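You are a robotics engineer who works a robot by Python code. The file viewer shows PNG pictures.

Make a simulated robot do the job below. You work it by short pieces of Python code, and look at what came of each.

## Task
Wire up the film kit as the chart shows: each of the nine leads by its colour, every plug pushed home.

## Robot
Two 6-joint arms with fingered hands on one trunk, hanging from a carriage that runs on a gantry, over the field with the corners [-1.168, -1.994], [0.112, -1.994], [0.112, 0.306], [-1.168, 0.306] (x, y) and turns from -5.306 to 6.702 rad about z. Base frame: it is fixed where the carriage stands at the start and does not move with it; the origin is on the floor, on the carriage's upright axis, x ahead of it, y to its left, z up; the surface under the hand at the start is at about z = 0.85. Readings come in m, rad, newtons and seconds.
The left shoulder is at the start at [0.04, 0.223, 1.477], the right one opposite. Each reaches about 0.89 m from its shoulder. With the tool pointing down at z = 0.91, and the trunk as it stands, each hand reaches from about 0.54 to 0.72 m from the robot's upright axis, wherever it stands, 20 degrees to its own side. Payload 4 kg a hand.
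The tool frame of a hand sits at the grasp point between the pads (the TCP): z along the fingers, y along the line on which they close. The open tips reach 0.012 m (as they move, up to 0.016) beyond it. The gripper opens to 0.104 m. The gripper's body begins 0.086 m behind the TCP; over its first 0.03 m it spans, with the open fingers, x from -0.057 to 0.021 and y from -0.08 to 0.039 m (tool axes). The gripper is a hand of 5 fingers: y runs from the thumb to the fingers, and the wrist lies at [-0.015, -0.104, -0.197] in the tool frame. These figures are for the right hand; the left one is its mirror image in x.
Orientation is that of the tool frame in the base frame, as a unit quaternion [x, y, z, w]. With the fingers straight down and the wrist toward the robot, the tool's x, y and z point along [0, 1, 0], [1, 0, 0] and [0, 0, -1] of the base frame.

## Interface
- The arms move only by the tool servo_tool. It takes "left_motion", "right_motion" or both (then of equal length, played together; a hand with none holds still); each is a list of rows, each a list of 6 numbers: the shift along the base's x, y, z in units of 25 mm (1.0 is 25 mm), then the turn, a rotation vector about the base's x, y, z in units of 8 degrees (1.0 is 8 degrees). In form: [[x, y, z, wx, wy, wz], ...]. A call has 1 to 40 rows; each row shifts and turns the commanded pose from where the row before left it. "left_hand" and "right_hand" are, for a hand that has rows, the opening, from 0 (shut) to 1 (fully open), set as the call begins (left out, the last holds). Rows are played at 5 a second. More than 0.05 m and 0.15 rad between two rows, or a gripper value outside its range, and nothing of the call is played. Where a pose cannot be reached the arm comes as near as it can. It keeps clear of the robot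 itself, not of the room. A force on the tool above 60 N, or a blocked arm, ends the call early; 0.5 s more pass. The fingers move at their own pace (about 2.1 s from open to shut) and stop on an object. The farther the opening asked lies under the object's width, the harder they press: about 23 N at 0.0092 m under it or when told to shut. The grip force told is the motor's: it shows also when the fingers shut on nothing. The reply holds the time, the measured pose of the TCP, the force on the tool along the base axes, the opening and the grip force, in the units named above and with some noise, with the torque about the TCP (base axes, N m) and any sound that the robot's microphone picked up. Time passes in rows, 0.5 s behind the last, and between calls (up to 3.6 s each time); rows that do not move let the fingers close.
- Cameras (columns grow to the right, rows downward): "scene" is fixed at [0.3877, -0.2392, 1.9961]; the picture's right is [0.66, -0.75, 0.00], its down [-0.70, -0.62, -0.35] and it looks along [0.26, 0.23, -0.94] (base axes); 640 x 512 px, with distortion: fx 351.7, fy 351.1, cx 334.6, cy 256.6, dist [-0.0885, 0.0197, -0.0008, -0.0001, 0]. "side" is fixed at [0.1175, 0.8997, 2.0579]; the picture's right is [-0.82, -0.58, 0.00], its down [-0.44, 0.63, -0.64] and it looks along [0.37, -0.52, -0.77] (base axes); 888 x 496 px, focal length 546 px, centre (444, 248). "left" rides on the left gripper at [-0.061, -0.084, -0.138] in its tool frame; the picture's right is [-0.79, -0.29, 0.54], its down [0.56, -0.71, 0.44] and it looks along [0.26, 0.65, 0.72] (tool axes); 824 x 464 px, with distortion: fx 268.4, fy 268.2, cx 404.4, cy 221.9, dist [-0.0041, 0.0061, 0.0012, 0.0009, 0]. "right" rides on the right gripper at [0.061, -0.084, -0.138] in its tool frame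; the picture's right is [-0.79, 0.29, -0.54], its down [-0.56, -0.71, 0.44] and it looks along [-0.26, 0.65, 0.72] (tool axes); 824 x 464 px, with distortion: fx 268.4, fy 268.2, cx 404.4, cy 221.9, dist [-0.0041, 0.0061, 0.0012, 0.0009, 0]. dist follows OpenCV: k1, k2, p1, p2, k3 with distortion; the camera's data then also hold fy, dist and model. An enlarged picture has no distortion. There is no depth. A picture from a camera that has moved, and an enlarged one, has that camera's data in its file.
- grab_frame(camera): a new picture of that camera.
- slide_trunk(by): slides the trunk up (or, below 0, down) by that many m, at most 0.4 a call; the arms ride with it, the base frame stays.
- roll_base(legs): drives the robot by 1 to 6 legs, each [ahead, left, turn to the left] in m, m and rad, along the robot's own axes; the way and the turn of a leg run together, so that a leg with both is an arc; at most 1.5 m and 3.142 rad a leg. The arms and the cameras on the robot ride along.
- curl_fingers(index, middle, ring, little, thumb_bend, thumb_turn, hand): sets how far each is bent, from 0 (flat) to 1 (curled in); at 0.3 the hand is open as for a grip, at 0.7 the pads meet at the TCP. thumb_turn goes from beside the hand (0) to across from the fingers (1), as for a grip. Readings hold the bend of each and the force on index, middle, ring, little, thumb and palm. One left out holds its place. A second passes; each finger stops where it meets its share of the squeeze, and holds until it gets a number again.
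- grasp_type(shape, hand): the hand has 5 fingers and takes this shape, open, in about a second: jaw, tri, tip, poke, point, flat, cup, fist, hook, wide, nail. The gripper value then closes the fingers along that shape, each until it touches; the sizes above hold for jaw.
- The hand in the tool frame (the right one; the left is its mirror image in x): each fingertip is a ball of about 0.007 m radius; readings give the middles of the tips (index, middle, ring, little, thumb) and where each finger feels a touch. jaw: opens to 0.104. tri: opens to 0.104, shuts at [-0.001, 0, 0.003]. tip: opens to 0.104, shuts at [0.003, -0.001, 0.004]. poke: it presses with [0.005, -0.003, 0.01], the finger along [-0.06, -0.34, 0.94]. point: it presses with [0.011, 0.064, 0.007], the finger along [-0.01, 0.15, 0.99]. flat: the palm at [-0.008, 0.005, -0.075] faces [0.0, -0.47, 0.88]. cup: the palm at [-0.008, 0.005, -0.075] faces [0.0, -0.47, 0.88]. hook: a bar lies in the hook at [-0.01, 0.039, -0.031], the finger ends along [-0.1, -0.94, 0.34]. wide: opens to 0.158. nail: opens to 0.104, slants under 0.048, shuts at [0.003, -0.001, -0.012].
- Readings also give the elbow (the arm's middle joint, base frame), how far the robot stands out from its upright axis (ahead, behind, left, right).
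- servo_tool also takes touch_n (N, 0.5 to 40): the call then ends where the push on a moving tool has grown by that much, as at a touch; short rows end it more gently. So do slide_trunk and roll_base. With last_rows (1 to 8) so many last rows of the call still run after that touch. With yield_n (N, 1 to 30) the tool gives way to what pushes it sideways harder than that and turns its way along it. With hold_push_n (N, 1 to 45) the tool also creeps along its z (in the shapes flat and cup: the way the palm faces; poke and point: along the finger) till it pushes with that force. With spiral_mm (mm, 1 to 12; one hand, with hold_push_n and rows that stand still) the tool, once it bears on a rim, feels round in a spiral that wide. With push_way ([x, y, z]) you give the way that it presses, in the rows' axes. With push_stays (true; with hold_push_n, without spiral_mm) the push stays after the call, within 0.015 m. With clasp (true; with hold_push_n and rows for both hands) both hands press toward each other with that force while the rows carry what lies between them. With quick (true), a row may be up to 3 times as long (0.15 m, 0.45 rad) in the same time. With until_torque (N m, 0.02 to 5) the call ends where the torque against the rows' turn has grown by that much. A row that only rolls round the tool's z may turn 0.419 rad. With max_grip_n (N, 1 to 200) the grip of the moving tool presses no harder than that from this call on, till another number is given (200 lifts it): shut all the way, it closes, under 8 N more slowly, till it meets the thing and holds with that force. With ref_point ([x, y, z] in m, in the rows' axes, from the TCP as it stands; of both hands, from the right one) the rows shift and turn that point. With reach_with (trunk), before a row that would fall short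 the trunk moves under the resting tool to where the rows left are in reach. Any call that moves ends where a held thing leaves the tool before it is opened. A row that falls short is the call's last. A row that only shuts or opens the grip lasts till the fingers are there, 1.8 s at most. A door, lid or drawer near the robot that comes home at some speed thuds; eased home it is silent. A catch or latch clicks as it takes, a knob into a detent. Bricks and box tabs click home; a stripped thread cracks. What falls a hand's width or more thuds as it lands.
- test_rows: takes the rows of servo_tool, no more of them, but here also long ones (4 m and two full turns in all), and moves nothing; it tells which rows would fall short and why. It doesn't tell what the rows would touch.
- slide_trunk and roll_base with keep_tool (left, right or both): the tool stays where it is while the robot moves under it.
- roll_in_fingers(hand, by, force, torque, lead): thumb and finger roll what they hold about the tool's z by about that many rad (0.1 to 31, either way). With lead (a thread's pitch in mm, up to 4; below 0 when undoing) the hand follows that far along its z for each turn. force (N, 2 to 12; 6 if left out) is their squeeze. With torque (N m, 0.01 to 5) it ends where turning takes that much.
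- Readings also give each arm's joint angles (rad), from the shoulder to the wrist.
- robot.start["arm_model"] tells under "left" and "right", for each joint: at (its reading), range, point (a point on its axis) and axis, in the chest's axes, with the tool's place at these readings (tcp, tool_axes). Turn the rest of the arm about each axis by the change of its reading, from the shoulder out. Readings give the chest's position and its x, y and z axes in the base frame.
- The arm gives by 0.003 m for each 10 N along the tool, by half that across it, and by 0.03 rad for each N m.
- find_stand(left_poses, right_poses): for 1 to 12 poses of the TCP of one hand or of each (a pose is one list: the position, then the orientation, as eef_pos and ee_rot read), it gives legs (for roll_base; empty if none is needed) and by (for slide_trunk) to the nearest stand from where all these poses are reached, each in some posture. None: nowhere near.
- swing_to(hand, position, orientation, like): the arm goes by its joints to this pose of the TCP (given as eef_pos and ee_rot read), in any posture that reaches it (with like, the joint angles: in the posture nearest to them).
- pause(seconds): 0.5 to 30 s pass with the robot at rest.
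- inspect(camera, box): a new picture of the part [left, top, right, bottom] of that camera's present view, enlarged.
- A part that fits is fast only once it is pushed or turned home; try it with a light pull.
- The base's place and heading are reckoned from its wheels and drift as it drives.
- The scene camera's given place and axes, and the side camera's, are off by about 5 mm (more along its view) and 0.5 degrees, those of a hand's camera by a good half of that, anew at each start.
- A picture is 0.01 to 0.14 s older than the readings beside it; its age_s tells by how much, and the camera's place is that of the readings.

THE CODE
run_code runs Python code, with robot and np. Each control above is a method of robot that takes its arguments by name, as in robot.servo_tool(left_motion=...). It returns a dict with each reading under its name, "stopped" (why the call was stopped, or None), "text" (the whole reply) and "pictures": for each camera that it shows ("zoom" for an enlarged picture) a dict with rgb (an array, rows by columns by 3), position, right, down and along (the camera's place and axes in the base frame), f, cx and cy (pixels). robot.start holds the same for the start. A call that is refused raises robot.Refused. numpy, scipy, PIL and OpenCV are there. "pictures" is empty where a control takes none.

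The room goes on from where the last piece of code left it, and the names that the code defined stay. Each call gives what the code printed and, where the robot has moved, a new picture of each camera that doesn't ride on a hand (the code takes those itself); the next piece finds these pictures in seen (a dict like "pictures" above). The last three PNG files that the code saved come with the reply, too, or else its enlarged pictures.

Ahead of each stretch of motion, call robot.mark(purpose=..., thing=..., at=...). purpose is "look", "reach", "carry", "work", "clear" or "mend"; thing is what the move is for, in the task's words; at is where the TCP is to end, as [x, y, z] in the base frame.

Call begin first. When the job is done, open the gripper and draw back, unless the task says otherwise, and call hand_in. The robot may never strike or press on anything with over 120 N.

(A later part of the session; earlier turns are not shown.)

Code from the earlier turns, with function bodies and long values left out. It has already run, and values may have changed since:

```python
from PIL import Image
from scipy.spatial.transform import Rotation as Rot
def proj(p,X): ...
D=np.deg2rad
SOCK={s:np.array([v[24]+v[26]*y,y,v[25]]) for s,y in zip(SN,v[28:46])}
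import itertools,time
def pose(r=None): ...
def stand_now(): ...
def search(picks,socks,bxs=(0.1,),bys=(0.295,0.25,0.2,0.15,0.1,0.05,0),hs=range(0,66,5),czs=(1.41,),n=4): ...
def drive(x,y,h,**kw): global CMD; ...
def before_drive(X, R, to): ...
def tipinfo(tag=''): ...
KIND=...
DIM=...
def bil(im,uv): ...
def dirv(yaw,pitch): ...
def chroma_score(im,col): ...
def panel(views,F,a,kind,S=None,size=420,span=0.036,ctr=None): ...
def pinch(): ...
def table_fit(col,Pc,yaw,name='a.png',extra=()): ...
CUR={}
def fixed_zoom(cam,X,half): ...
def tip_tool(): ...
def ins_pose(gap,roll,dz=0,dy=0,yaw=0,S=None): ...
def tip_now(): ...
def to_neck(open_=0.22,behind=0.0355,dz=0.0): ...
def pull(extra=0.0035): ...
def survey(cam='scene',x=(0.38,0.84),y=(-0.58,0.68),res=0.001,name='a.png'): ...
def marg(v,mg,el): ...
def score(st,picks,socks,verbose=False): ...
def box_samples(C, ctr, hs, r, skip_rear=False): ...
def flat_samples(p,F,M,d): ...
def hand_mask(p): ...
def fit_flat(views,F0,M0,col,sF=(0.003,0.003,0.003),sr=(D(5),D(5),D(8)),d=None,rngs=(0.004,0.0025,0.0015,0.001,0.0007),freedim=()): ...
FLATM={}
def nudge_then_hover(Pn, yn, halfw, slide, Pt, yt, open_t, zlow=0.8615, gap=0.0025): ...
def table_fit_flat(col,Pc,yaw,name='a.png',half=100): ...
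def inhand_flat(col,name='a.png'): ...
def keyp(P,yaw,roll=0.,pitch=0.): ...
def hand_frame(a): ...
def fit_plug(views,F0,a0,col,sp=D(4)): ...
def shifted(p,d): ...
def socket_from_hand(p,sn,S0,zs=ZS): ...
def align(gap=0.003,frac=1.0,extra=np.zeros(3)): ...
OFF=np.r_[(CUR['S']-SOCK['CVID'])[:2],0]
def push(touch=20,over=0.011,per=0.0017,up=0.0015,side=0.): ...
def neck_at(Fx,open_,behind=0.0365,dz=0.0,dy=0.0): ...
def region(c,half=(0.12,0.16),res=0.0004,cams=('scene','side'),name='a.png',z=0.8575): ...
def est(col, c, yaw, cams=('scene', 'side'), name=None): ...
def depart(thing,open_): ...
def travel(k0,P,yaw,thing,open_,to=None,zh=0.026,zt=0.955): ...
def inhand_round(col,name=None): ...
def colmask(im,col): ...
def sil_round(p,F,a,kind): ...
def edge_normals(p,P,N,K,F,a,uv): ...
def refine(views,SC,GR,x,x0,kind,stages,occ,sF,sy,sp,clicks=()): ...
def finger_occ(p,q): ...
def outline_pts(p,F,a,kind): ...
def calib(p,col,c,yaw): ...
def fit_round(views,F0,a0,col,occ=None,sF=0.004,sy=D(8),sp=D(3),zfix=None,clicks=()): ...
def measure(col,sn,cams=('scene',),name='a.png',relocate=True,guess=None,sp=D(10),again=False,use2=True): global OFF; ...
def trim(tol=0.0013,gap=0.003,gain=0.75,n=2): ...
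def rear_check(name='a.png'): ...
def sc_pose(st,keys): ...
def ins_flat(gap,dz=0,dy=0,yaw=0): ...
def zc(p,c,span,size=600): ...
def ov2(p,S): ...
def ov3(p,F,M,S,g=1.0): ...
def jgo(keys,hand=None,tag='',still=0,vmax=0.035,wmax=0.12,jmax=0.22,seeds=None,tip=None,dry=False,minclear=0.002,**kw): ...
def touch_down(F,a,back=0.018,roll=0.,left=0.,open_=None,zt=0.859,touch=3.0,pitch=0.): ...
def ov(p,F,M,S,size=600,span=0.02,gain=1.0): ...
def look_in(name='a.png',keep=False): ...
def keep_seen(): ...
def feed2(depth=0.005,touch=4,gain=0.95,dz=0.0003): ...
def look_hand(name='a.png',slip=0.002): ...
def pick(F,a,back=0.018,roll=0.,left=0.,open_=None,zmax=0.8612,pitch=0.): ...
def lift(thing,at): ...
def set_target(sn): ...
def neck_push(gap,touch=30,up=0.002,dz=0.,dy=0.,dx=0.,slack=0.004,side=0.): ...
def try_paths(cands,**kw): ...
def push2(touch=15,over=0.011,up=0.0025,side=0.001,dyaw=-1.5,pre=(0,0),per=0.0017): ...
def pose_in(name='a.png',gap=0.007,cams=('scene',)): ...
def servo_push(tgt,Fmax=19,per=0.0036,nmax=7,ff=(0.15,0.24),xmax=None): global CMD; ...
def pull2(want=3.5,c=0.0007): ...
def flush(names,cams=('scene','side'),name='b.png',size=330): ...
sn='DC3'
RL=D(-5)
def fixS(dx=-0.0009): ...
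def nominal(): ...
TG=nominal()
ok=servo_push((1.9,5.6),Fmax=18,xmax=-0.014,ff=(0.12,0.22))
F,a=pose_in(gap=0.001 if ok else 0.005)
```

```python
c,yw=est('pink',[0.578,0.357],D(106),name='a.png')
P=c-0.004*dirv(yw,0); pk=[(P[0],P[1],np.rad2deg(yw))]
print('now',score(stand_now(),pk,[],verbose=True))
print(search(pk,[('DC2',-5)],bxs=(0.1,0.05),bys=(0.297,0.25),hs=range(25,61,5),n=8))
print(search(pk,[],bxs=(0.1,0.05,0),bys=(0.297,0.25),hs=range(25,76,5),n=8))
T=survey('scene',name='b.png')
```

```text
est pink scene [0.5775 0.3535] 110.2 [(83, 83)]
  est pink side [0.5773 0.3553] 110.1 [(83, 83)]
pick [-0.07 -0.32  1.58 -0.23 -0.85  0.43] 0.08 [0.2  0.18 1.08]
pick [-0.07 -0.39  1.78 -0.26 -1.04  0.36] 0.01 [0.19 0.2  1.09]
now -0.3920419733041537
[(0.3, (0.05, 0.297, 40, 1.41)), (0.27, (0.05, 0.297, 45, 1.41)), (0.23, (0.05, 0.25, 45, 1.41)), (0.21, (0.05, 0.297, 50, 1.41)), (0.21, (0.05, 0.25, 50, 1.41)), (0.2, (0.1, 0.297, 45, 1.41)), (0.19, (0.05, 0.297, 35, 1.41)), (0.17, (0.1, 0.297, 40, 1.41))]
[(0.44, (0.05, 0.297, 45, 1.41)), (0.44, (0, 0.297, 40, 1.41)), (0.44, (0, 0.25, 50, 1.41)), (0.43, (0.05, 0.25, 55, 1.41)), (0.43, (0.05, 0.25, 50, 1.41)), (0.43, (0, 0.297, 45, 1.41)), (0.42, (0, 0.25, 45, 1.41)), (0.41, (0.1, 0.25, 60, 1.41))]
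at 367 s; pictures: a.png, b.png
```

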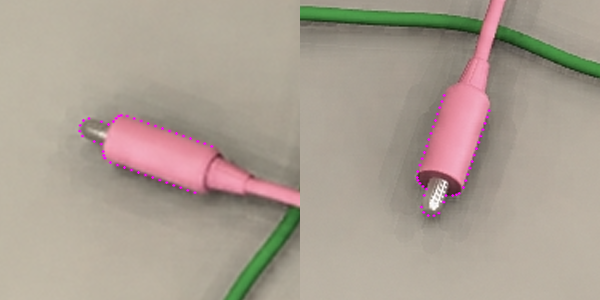

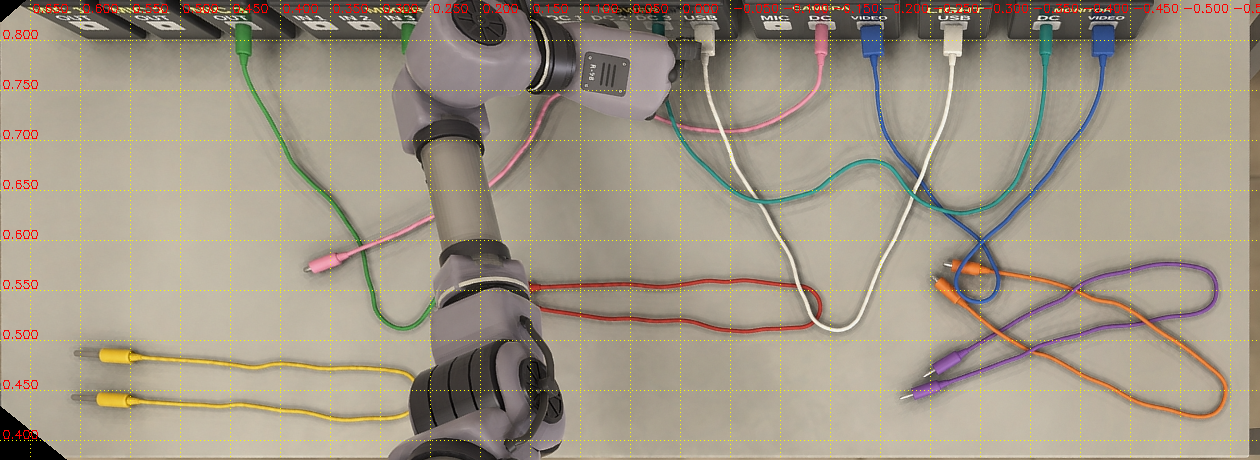

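```python
k0=depart('teal lead',0.19)
travel(k0,P,yw,'pink lead, second plug',0.245,to=(0.05,0.295,D(41)))
F,a=table_fit('pink',c+OFF,yw)
flush(['DC3','PUSB','CDC'])
```

```text
open t 368.9   X [0.7809 0.0116 0.8783] F [-1.6, 2.9, 1.2] T [-0.12, -0.05, -0.08] w 0.0221 ff 3.5 0.0 0.1
  path {'n': 17, 'margin': 0.37, 'min_q6': 1.13, 'max_q2': 0.21, 'elbow_z': 1.064, 'end': [-0.19, 0.14, 1.98, -0.01, -1.13, 0.83]} clear ((0.012, 0, 2, 0), 0.07)
travel t 373.0   X [0.6391 0.1706 0.9326] F [0.9, -0.4, 0.5] T [-0.01, 0.02, -0.02] w 0.0261 ff 0.0 0.1 0.1
    err mm [7.6 1.8 5.7] deg [ 0.3 -0.2  0.2]
leg [-0.03   0.055] 0.282 max x,y [0.102 0.295]
drive t 374.6   X [0.5858 0.3538 0.9316] F [0.0, -1.1, 0.7] T [-0.01, 0.01, 0.02] w 0.0261 ff 0.0 0.1 0.1
   stand [0.0469, 0.2921, 0.722]
  path {'n': 5, 'margin': 0.52, 'min_q6': 0.95, 'max_q2': 0.15, 'elbow_z': 1.069, 'end': [-0.19, 0.12, 1.79, -0.03, -0.95, 0.84]} clear ((0.155, 1, 3, 0), 0.034)
hover t 375.9   X [0.5815 0.3481 0.8717] F [-0.2, 0.5, -0.9] T [-0.01, -0.01, 0.01] w 0.0261 ff 0.0 0.0 0.0
    err mm [-1.3 -0.7 -0.2] deg [-0.  -0.3  0.2]
    tips z [0.8844 0.8853] [ 0.0079  0.0191 -0.0118] [ 0.0004 -0.0209 -0.0131] dist 0.0407 gf 0.0
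fit centre [0.5765 0.3545 0.8549] yaw 110.2 [(95, 95)]
at 376 s; pictures: scene, side, a.png, b.png
```

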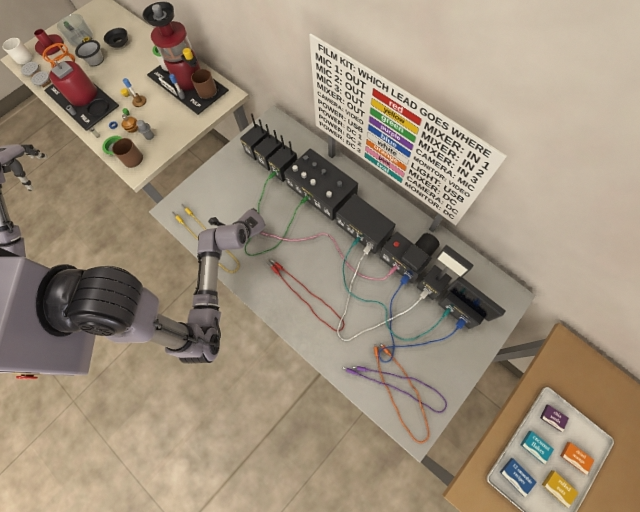

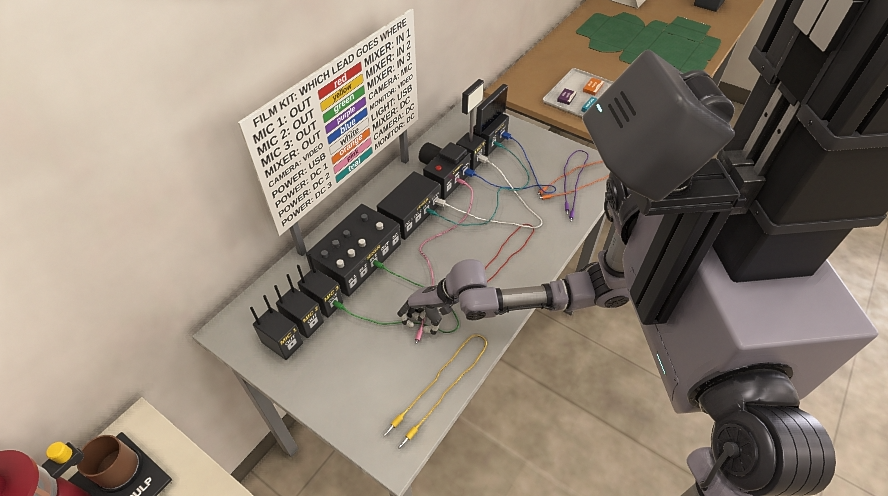

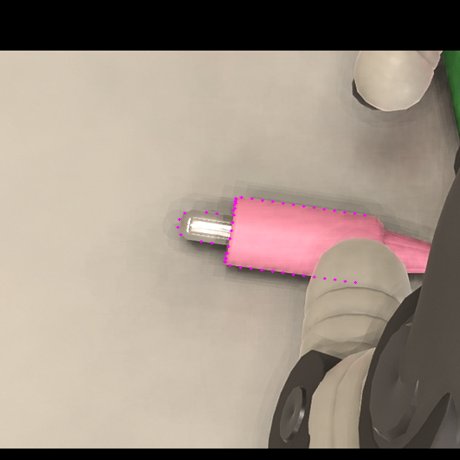

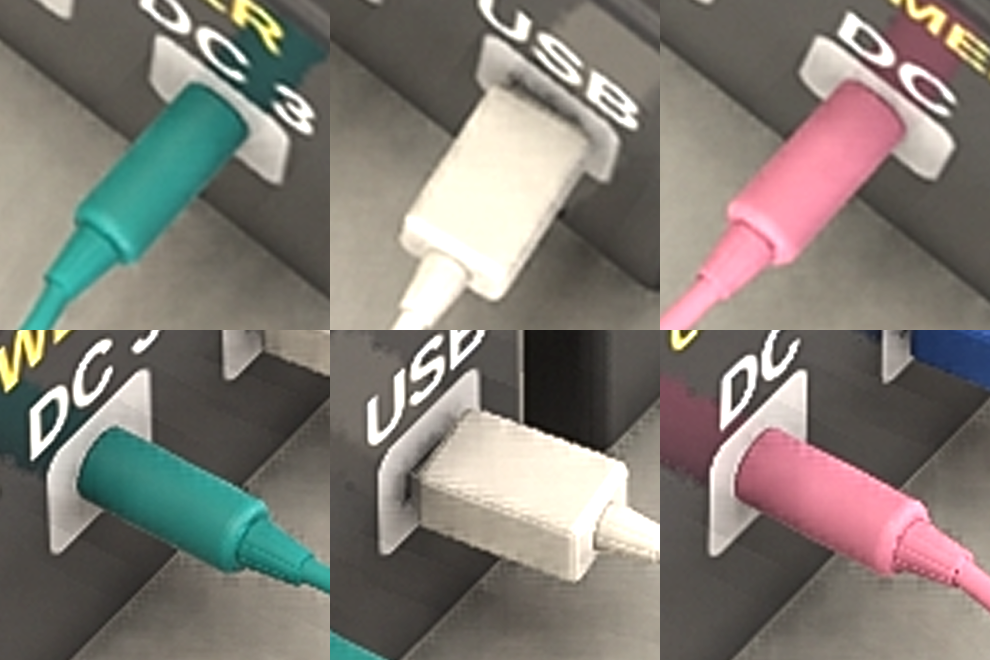

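```python
def seat(n,col,name=None):
    V=[fixed_zoom('scene',SOCK[n]-[0.01,0,0],54),fixed_zoom('side',SOCK[n]-[0.01,0,0],74)]; kind=KIND[col]; out=[]
    if kind in('usb','hdmi'):
        sv=DIM[kind]; d=dict(sv,lp=0.0012)
        F,M,info,_=fit_flat(V,SOCK[n]-[0.001,0,0],np.eye(3),col,d=d,sF=(0.003,0.001,0.001),sr=(D(2),D(2),D(2)),rngs=(0.003,0.002,0.0013,0.0009)); a=M[:,0]; FLATM.update(M=M)
        print(n,np.round((F-SOCK[n])*1000,1),np.round(np.rad2deg(Rot.from_matrix(M).as_euler('ZYX')),1),info)
        if name: Image.fromarray(panel(V,F,a,kind,SOCK[n],size=500,span=0.025,ctr=SOCK[n]-[0.012,0,0])).save(name)
seat('PUSB','white','a.png'); seat('LUSB','white','b.png'); seat('CVID','blue'); seat('MONVID','blue')
```

```text
PUSB [-1.4 -1.2 -0.4] [6.9 0.  1.6] [(119, 122), (117, 120)]
LUSB [-0.4  0.2 -0.1] [-2.4  0.4 -0.2] [(118, 121), (121, 123)]
CVID [-1.2 -0.9 -0.4] [ 4.4 -0.2 -1.7] [(116, 123), (107, 121)]
MONVID [-0.9 -0.1 -0.3] [-0.2 -1.2  0.5] [(116, 123), (109, 122)]
at 376 s; pictures: a.png, b.png
```

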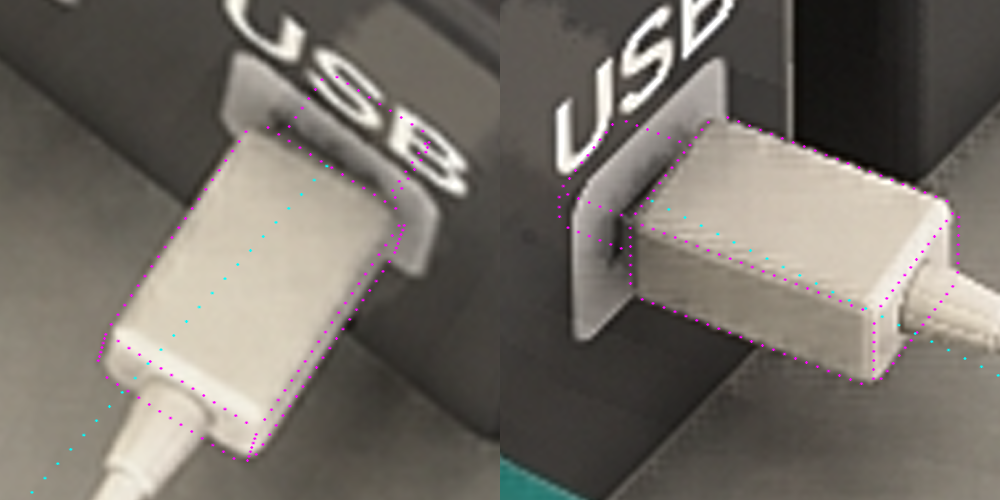

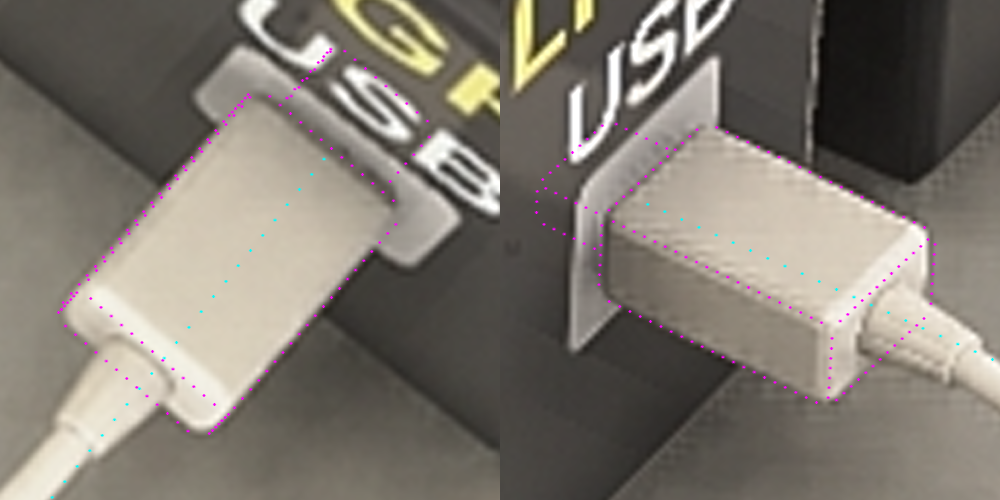

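```python
print([round(score(stand_now(),[],[('DC2',r)]),2) for r in (0,-5,-8,-11)])
pick(F,a,0.0185)
lift('pink lead, second plug to POWER DC 2',[0.76,0.056,0.887]); inhand_round('pink','a.png')
sn='DC2'; set_target(sn); RL=D(-9)
c_=[]
for x2,y2,z2,yw2 in itertools.product((0.66,0.69),(0.12,),(0.98,1.02),(30,45)):
    c_.append(((x2,y2,z2,yw2),[keyp([0.60,0.31,0.95],D(95),0,D(5)),keyp([x2,y2,z2],D(yw2),0,D(12)),ins_pose(0.05,RL,0.04),ins_pose(0.027,RL,0.001)]))
for o in try_paths(c_): print(o)
```

```text
[np.float64(0.31), np.float64(0.29), np.float64(0.29), np.float64(0.29)]
touch t 379.0 STOP stopped in row 13 (right hand): the force on the tool changed by as mu X [0.5806 0.3524 0.8446] F [0.0, -0.3, 1.2] T [-0.02, -0.01, 0.02] w 0.026 ff 0.8 0.3 0.1
    tips z [0.8573 0.8588] [ 0.0079  0.0191 -0.0118] [ 0.0012 -0.0206 -0.0134] dist 0.0403 gf 0.0
    [[0.0027, 0.0154, -0.0054], None, None, None, [-0.0041, -0.0149, -0.006]]
    index, thumb vs plug front [array([-19.2, -23.1,   2.4]), array([-15.6,  17. ,   3.9])]
close t 380.9   X [0.5794 0.3502 0.844 ] F [-1.6, 0.2, 3.2] T [-0.03, 0.01, 0.03] w 0.0087 ff 3.9 6.4 0.0
    tips z [0.8583 0.8585] [ 0.0074  0.0079 -0.013 ] [ 0.0012 -0.016  -0.014 ] dist 0.0247 gf 4.7
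lift t 381.9   X [0.58   0.3504 0.8666] F [0.3, 0.2, -0.3] T [0.03, 0.04, -0.02] w 0.0055 ff 9.2 9.5 0.1
    tips z [0.88   0.8803] [ 0.0072  0.0068 -0.0121] [-0.0002 -0.0135 -0.0139] dist 0.0217 gf 10.1
in hand [(73, 77)] [18.1 -8.9 -3. ] [ 0.878 -0.347  0.331] guess [18.3 -9.5 -4.4]
(0.2, (0.69, 0.12, 0.98, 30), 20, 0.93, 0.62)
(0.2, (0.69, 0.12, 0.98, 45), 20, 0.93, 0.79)
(0.19, (0.66, 0.12, 0.98, 30), 20, 0.93, 0.61)
(0.19, (0.66, 0.12, 0.98, 45), 20, 0.93, 0.78)
(0.19, (0.66, 0.12, 1.02, 45), 21, 0.93, 1.03)
(0.19, (0.69, 0.12, 1.02, 30), 20, 0.93, 0.74)
at 382 s; pictures: scene, side, a.png
```

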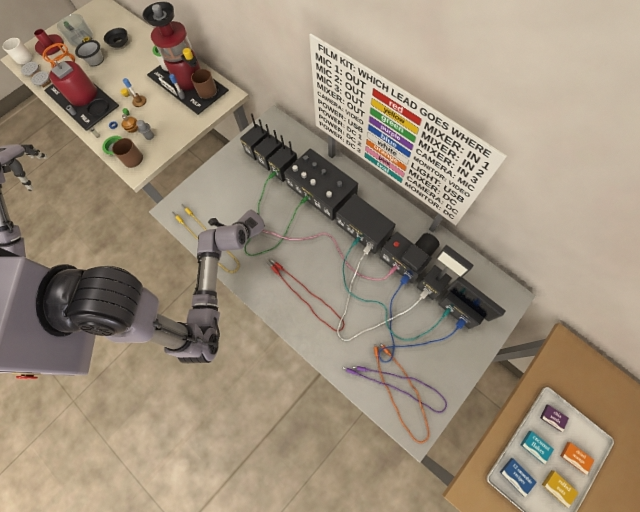

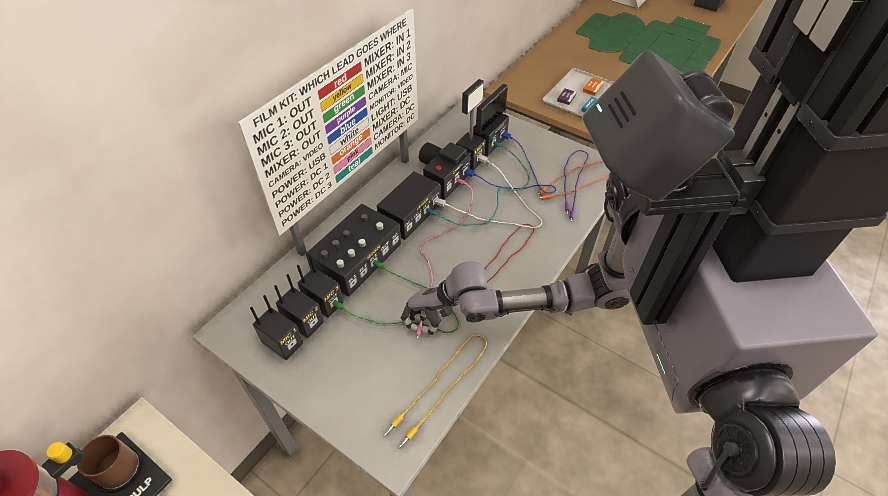

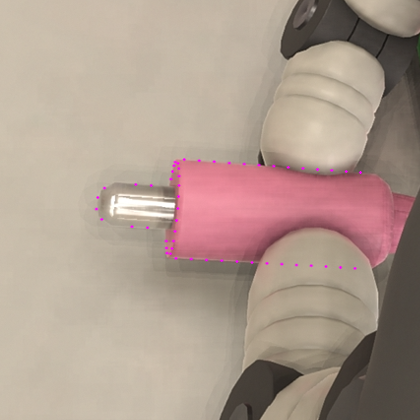

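```python
ks=[keyp([0.62,0.325,0.93],D(92),0,D(3)),keyp([0.705,0.22,0.96],D(50),0,D(8)),ins_pose(0.05,RL,0.04,0.035,D(10)),ins_pose(0.027,RL,0.001)]
jgo(ks,tip=tip_tool(),vmax=0.036,wmax=0.13,still=1,tag='standoff'); tipinfo()
F,a,S=measure('pink',sn,cams=('scene',),name='a.png')
T=survey('scene',name='b.png')
```

```text
path {'n': 19, 'margin': 0.26, 'min_q6': 0.93, 'max_q2': 0.45, 'elbow_z': 1.069, 'end': [0.29, 0.45, 0.93, -0.3, -1.63, 2.59]} clear ((0.023, 18, 12, 0), 0.038)
standoff t 386.4   X [0.7503 0.0499 0.8786] F [-0.8, -0.3, -0.5] T [-0.01, 0.01, 0.01] w 0.0053 ff 10.0 10.4 0.0
    err mm [ 2.2 -0.  -0.5] deg [ 0.  -0.1 -0.2]
    tips z [0.8931 0.889 ] [ 0.0072  0.0068 -0.0121] [ 0.0015 -0.0133 -0.0119] dist 0.0209 gf 10.5
   sockets seen [('DC2', [0.6, -0.2])]
   tip-S [-24.9  -3.2  -0.8] yaw,pitch [-3.6  1.8] [(70, 76), ('second view', np.float64(0.8), 47.6, 12.5)] F tool [18.7 -7.  -1.5] a [ 0.904 -0.289  0.315] S [0.8034 0.0538 0.8876]
at 386 s; pictures: scene, side, a.png, b.png
```

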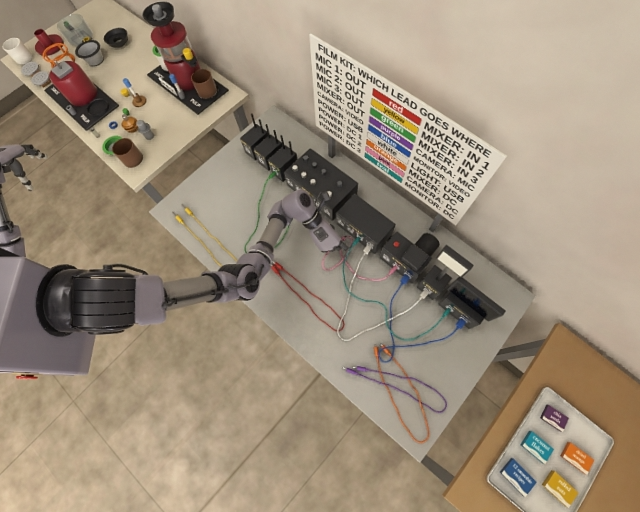

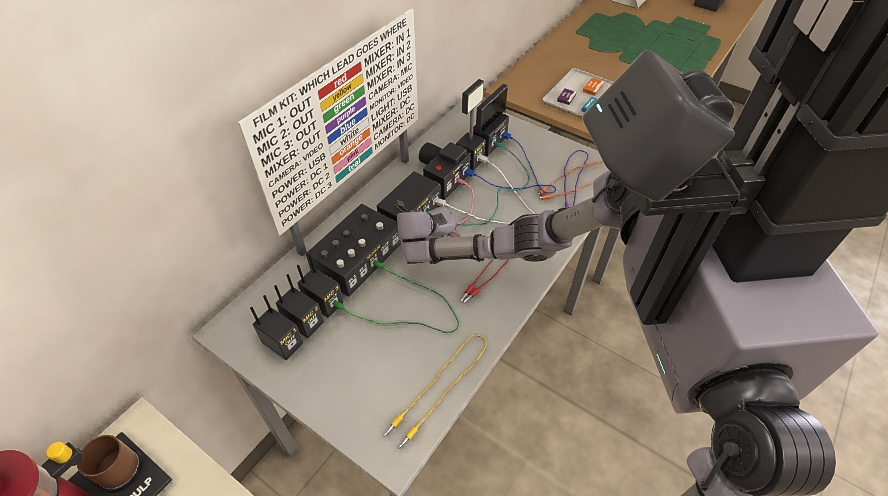

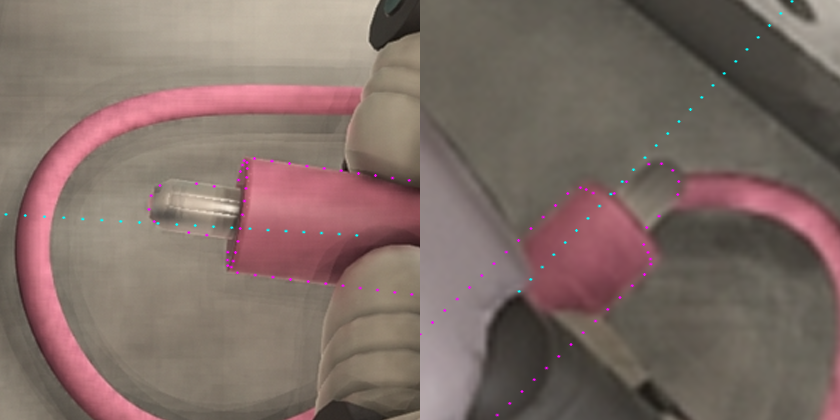

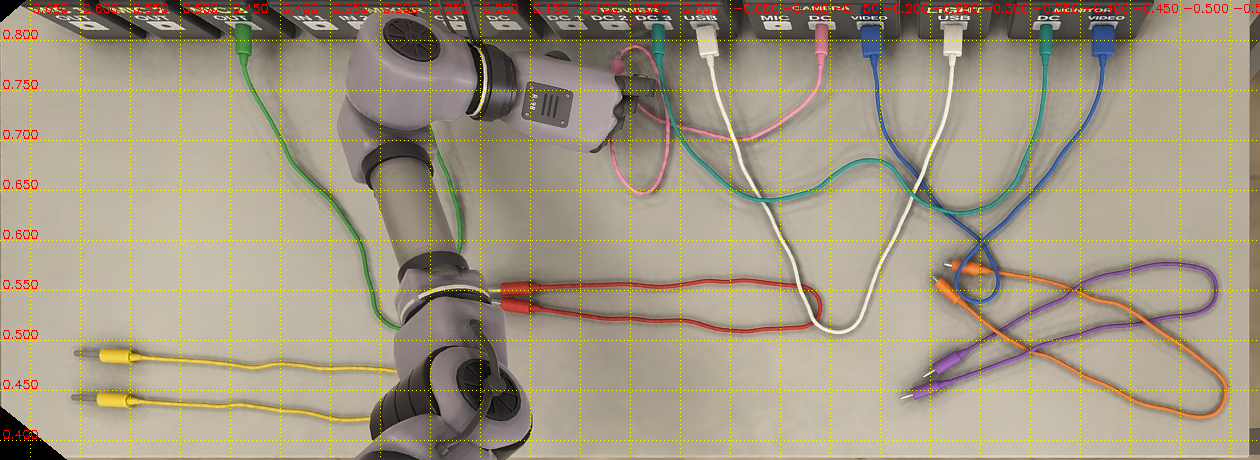

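```python
S=fixS(-0.0005); robot.mark(purpose='work',thing='pink plug into POWER DC 2',at=[0.785,0.053,0.879])
align(0.004); TG=nominal(); print('nominal pinch',TG,np.round((tip_now()-S)*1000,1))
e=feed2(dz=0); F,a=pose_in('b.png')
```

```text
align t 387.7   X [0.7693 0.0517 0.8798] F [0.3, -0.2, -0.8] T [-0.01, 0.0, -0.01] w 0.0053 ff 9.9 10.2 0.0
    err mm [ 0.   0.4 -0.8] deg [ 0.2 -0.5 -0.3]
    tip-S by reading [-5.3  0.3 -0.3]
nominal pinch [1.82826042 5.08321726] [-5.3  0.3 -0.3]
feed t 390.4 STOP stopped in row 10 (right hand): the force on the tool changed by as mu X [0.778  0.0518 0.8796] F [-0.2, -0.3, 0.3] T [-0.01, -0.04, -0.02] w 0.0053 ff 18.9 19.0 0.1
    tip-S by reading [ 3.3  0.4 -0.4]
   front-S [-7.2  0.1 -0.2] yaw, nose-up [-2.5 -1.3] [(51, 56)] pinch-S [-24.4   2.4   5.3] cam [0.008 0.091 0.133]
at 390 s; pictures: scene, side, b.png
```

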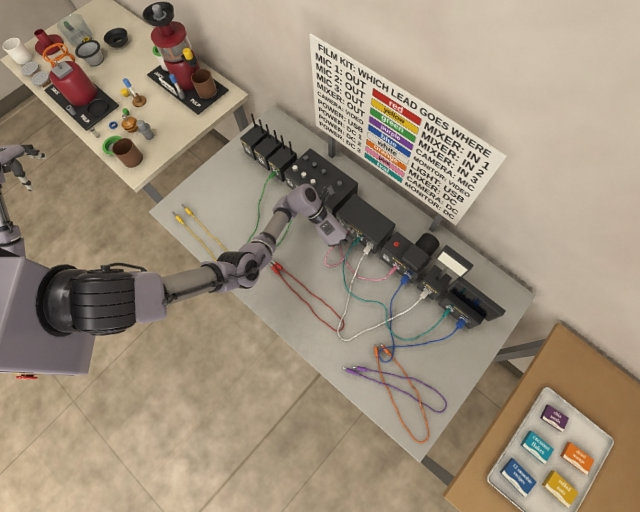

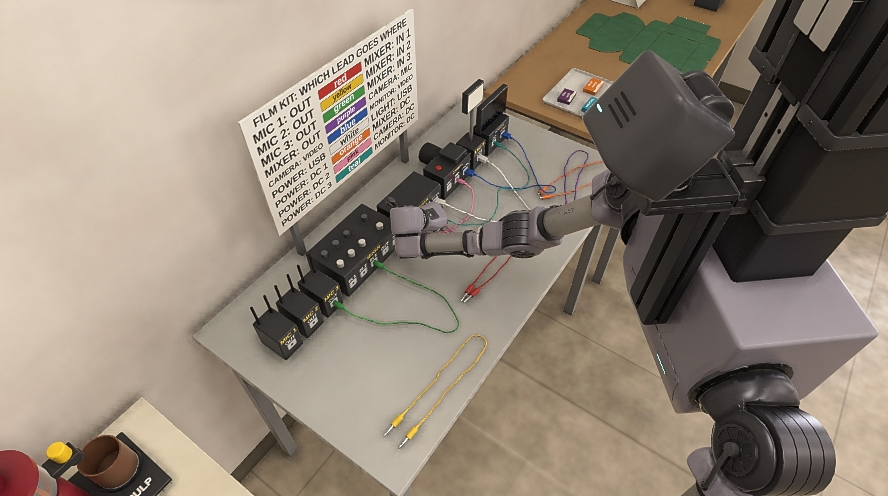

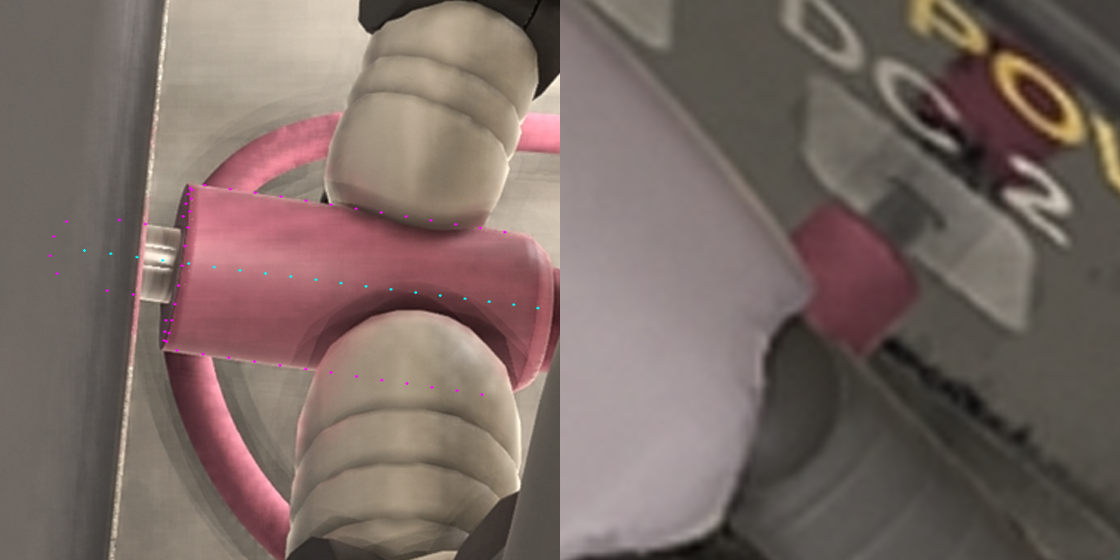

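```python
ok=servo_push((1.7,5.1),Fmax=18,xmax=-0.014,ff=(0.12,0.22))
if ok: pull2(4)
F,a=pose_in(gap=0.001 if ok else 0.005)
T=region((0.52,0.35),(0.13,0.3),0.00065,name='b.png')
```

```text
t 391.2 F [-5.0, 0.1, -1.1] pinch-S [-24.6   2.6   6.3]  
    t 392.0 F [-8.5, -1.6, 0.8] pinch-S [-22.    1.1   3.5]  
    t 392.8 F [-8.6, -1.8, -1.0] pinch-S [-18.4   2.4   5.7] snap 
pull t 394.2   X [0.7821 0.052  0.8805] F [4.5, 0.0, -2.6] T [0.0, 0.08, 0.05] w 0.004 ff 20.9 23.9 0.0
    moved [-3.2 -0.2 -0.1] mean F [3.56, 1.97, -1.92]
   front-S [-7.2  0.4  0.7] yaw, nose-up [-9.  -0.4] [(21, 27)] pinch-S [-20.9   2.5   5.4] cam [0.013 0.091 0.134]
at 394 s; pictures: scene, side, a.png, b.png
```

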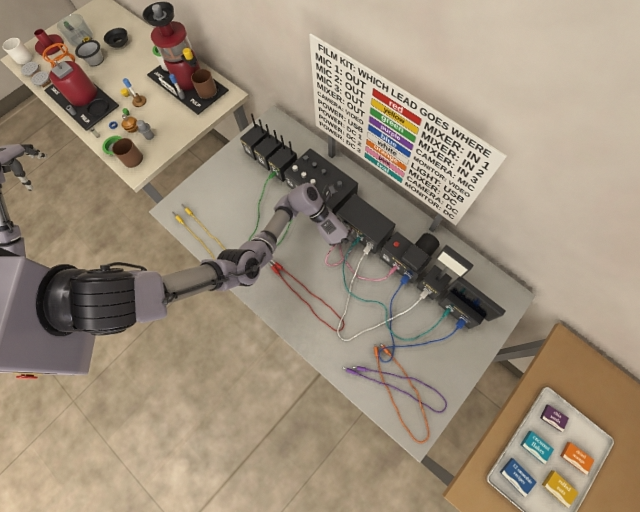

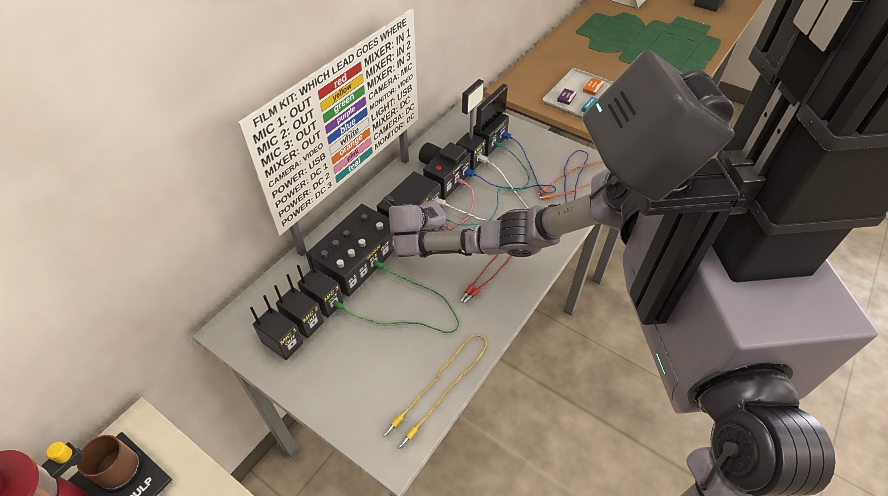

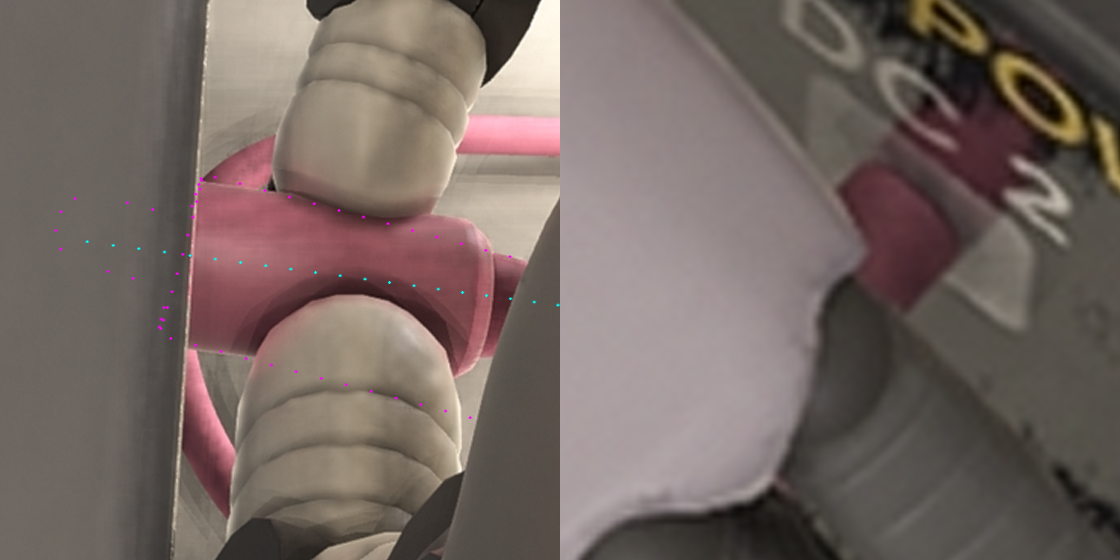

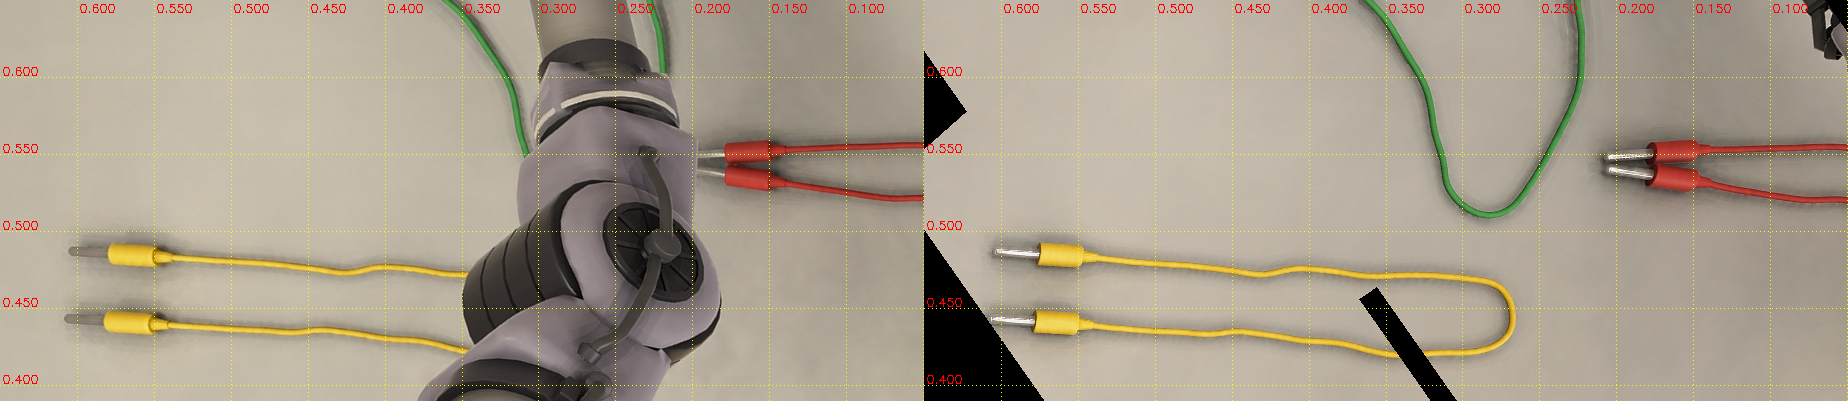

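```python
c1,y1=est('yellow',[0.484,0.565],D(88),name='a.png'); c2,y2=est('yellow',[0.440,0.5675],D(88),name='b.png')
P=c2-0.004*dirv(y2,0)
def score_pick(st,P,yaw,roll):
    return sc_pose(st,[keyp([P[0],P[1],z],yaw,roll) for z in (0.859,0.92)])
out=[(round(float(score_pick((x,y,D(h),1.41),P,y2,D(-6))),2),(x,y,h)) for x in (0.05,0,-0.05,-0.1) for y in (0.297,) for h in range(55,101,5)]
print(sorted(out,reverse=True)[:8])
for sn_ in ('IN2','IN1'):
    for rl in (-8,-4,0,5):
        print(sn_,rl,search([],[(sn_,rl)],bxs=(0.105,),bys=(0.3,),hs=range(25,61,5),czs=(1.41,1.37,1.45),n=3))
```

```text
est yellow scene [0.4841 0.5604] 86.2 [(121, 121)]
  est yellow side [0.484 0.562] 85.9 [(122, 122)]
  est yellow scene [0.4405 0.5632] 86.3 [(122, 122)]
  est yellow side [0.4402 0.5649] 86.1 [(122, 122)]
[(0.61, (-0.1, 0.297, 80)), (0.6, (-0.1, 0.297, 85)), (0.58, (-0.1, 0.297, 90)), (0.54, (-0.05, 0.297, 90)), (0.53, (-0.05, 0.297, 85)), (0.49, (0, 0.297, 95)), (0.49, (-0.05, 0.297, 95)), (0.48, (-0.1, 0.297, 75))]
IN2 -8 [(0.18, (0.105, 0.3, 50, 1.45)), (0.13, (0.105, 0.3, 55, 1.45)), (0.12, (0.105, 0.3, 45, 1.41))]
IN2 -4 [(0.19, (0.105, 0.3, 50, 1.45)), (0.19, (0.105, 0.3, 40, 1.41)), (0.14, (0.105, 0.3, 45, 1.45))]
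IN2 0 [(0.25, (0.105, 0.3, 45, 1.45)), (0.19, (0.105, 0.3, 50, 1.45)), (0.19, (0.105, 0.3, 40, 1.41))]
IN2 5 [(0.26, (0.105, 0.3, 45, 1.45)), (0.23, (0.105, 0.3, 40, 1.45)), (0.21, (0.105, 0.3, 50, 1.45))]
IN1 -8 [(0.14, (0.105, 0.3, 55, 1.45)), (0.09, (0.105, 0.3, 60, 1.45)), (0.08, (0.105, 0.3, 50, 1.41))]
IN1 -4 [(0.15, (0.105, 0.3, 55, 1.45)), (0.15, (0.105, 0.3, 45, 1.41)), (0.1, (0.105, 0.3, 60, 1.45))]
IN1 0 [(0.2, (0.105, 0.3, 50, 1.45)), (0.16, (0.105, 0.3, 55, 1.45)), (0.15, (0.105, 0.3, 45, 1.41))]
IN1 5 [(0.22, (0.105, 0.3, 50, 1.45)), (0.22, (0.105, 0.3, 45, 1.45)), (0.18, (0.105, 0.3, 55, 1.45))]
at 394 s; pictures: a.png, b.png
```

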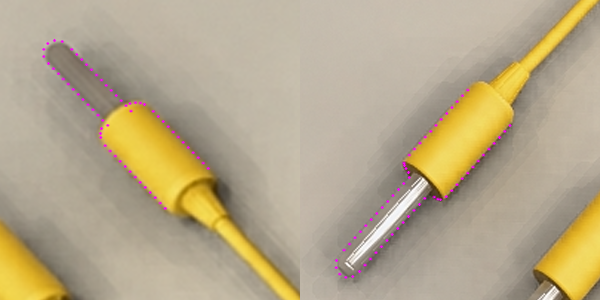

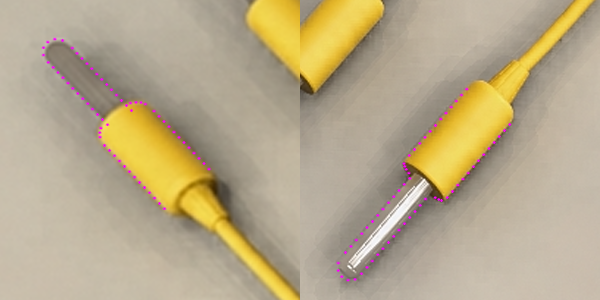

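```python
def travel(k0,P,yaw,thing,open_,to=None,zh=0.026,zt=0.955,roll=0.,pitch=0.,n0=3):
    P=np.r_[P[:2],0.859]+OFF; robot.mark(purpose='reach',thing=thing,at=[float(x) for x in np.round(P,3)])
    kk=lambda z: keyp(np.r_[P[:2],z],yaw,roll,pitch)
    kb=before_drive(*kk(zt-0.015),to) if to is not None else kk(0.929)
    mid=(k0[0]*0.75+kb[0]*0.25); mid[2]=zt; mid[0]=min(mid[0],0.73)
    Rm=Rot.from_rotvec(0.2*Rot.from_matrix(kb[1]@k0[1].T).as_rotvec()).as_matrix()@k0[1]
    ks=[k0,(mid,Rm),kb]+([] if to is not None else [kk(0.859+zh)])
    jgo(ks,hand=open_ if to is None else None,tag='travel',vmax=0.04,wmax=0.13,still=0 if to is not None else 1)
    if to is not None:
        drive(*to); jgo([kk(0.859+zh)],hand=open_,still=1,tag='hover',vmax=0.025)
    tipinfo()
k0=depart('pink lead',0.135)
travel(k0,P,y2,'yellow lead, first plug',0.235,to=(-0.07,0.297,D(78)),roll=D(-6))
F,a=table_fit('yellow',c2+OFF,y2)
flush(['DC2','DC3','PUSB'])
```

```text
open t 396.8   X [0.7824 0.0522 0.8804] F [0.0, 0.1, 0.7] T [0.03, -0.01, 0.01] w 0.0141 ff 0.0 0.3 0.1
  path {'n': 11, 'margin': 0.19, 'min_q6': 1.42, 'max_q2': 0.51, 'elbow_z': 1.078, 'end': [-0.28, 0.22, 1.89, -0.54, -1.42, 1.92]} clear ((0.008, 0, 2, 0), 0.067)
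travel t 399.4   X [0.6207 0.1926 0.9285] F [0.1, 0.0, -0.4] T [0.03, -0.04, -0.06] w 0.014 ff 0.0 0.0 0.1
    err mm [ 4.6 -0.5  1.3] deg [-0.2 -0.1 -0.1]
leg [-0.056  0.105] 0.639 max x,y [0.041 0.304]
drive t 401.8   X [0.4454 0.5716 0.9273] F [-0.6, 0.6, -0.8] T [0.03, 0.0, 0.0] w 0.014 ff 0.0 0.0 0.0
   stand [-0.0675, 0.2965, 1.38]
  path {'n': 5, 'margin': 0.59, 'min_q6': 1.28, 'max_q2': 0.22, 'elbow_z': 1.076, 'end': [-0.29, 0.2, 1.72, -0.58, -1.28, 2.03]} clear ((0.302, 4, 3, 0), 0.033)
hover t 403.2   X [0.4457 0.5584 0.8728] F [0.4, 0.2, 1.0] T [0.0, 0.01, 0.0] w 0.0225 ff 0.1 0.1 0.1
    err mm [-0.4  1.3  0.6] deg [0.2 0.  0.2]
    tips z [0.8863 0.885 ] [ 0.0074  0.0187 -0.0108] [ 0.0006 -0.0205 -0.0137] dist 0.0399 gf 0.1
fit centre [0.4389 0.5663 0.8555] yaw 86.3 [(127, 129)]
at 403 s; pictures: scene, side, a.png, b.png
```

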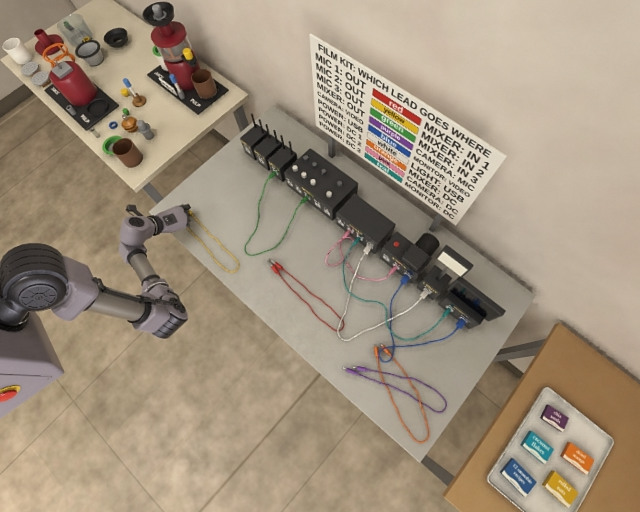

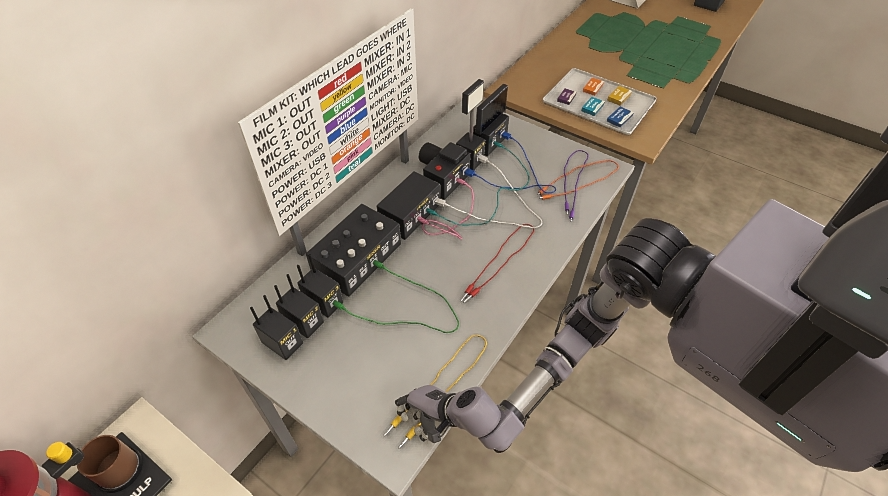

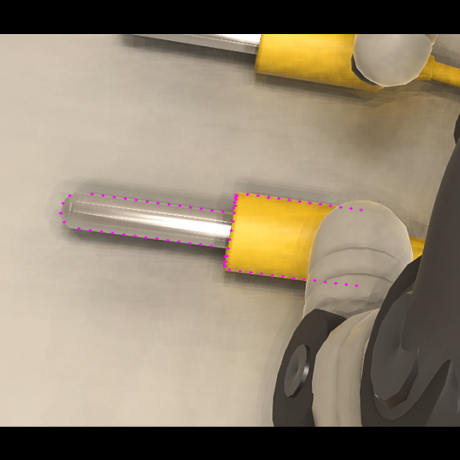

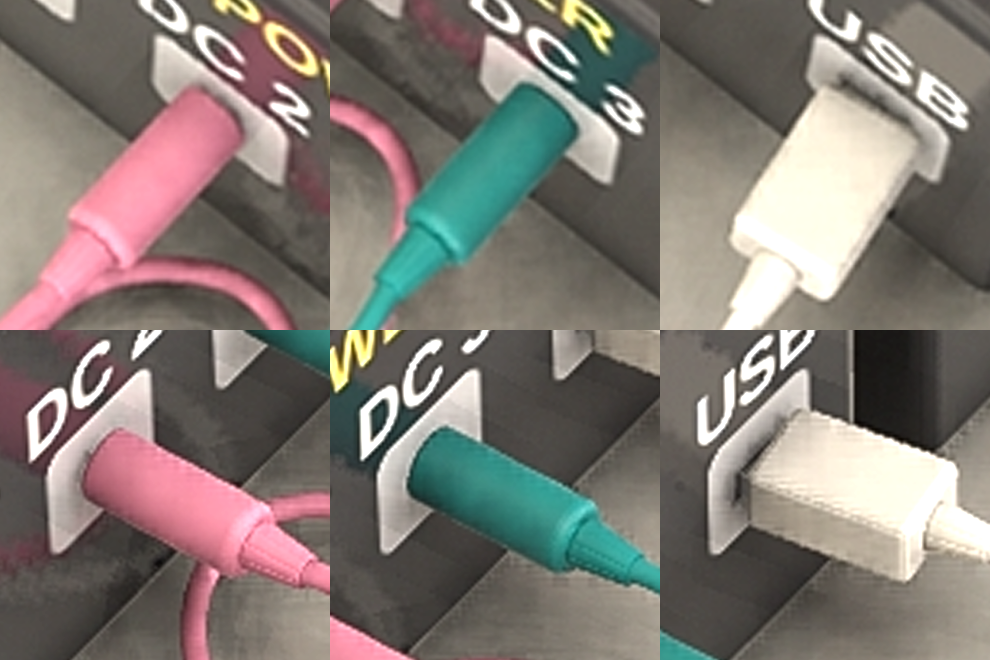

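```python
def seat_round(n,col):
    kind=KIND[col]; d=DIM[kind]; res=[]; ims=[]
    for cam in ('scene','side'):
        p=fixed_zoom(cam,SOCK[n]-[0.01,0,0],{'scene':54,'side':74}[cam]); SC=chroma_score(p['rgb'],col); C=np.array(p['position'])-SOCK[n]
        # the body's front rim, on the half that faces the camera
        ph=np.arctan2(C[2],C[1]); t=ph+np.linspace(-1.0,1.0,15); ring=np.c_[0*t,np.cos(t),np.sin(t)]*d['rb']; xs=np.arange(-0.008,0.004,0.0001); es=[]
        for r in ring:
            pr=bil(SC,proj(p,SOCK[n]+r+xs[:,None]*[1,0,0])); js=np.where((pr[:-1]>=0.5)&(pr[1:]<0.5))[0]
            if len(js): es.append(xs[js[0]])
        res.append(round(float(np.median(es))*1000,2) if es else None)
    print(n,col,'front - face (mm), scene and side',res); return res
for n,col in (('CDC','pink'),('DC2','pink'),('DC3','teal'),('MONDC','teal'),('IN3','green'),('MIC3','green')): seat_round(n,col)
```

```text
CDC pink front - face (mm), scene and side [-0.2, 0.1]
DC2 pink front - face (mm), scene and side [-0.7, -1.0]
DC3 teal front - face (mm), scene and side [-0.2, -0.4]
MONDC teal front - face (mm), scene and side [-0.5, -0.3]
IN3 green front - face (mm), scene and side [-0.1, -0.1]
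MIC3 green front - face (mm), scene and side [-0.1, -0.3]
at 403 s; pictures: 992_zoom.png, 993_zoom.png, 994_zoom.png
```

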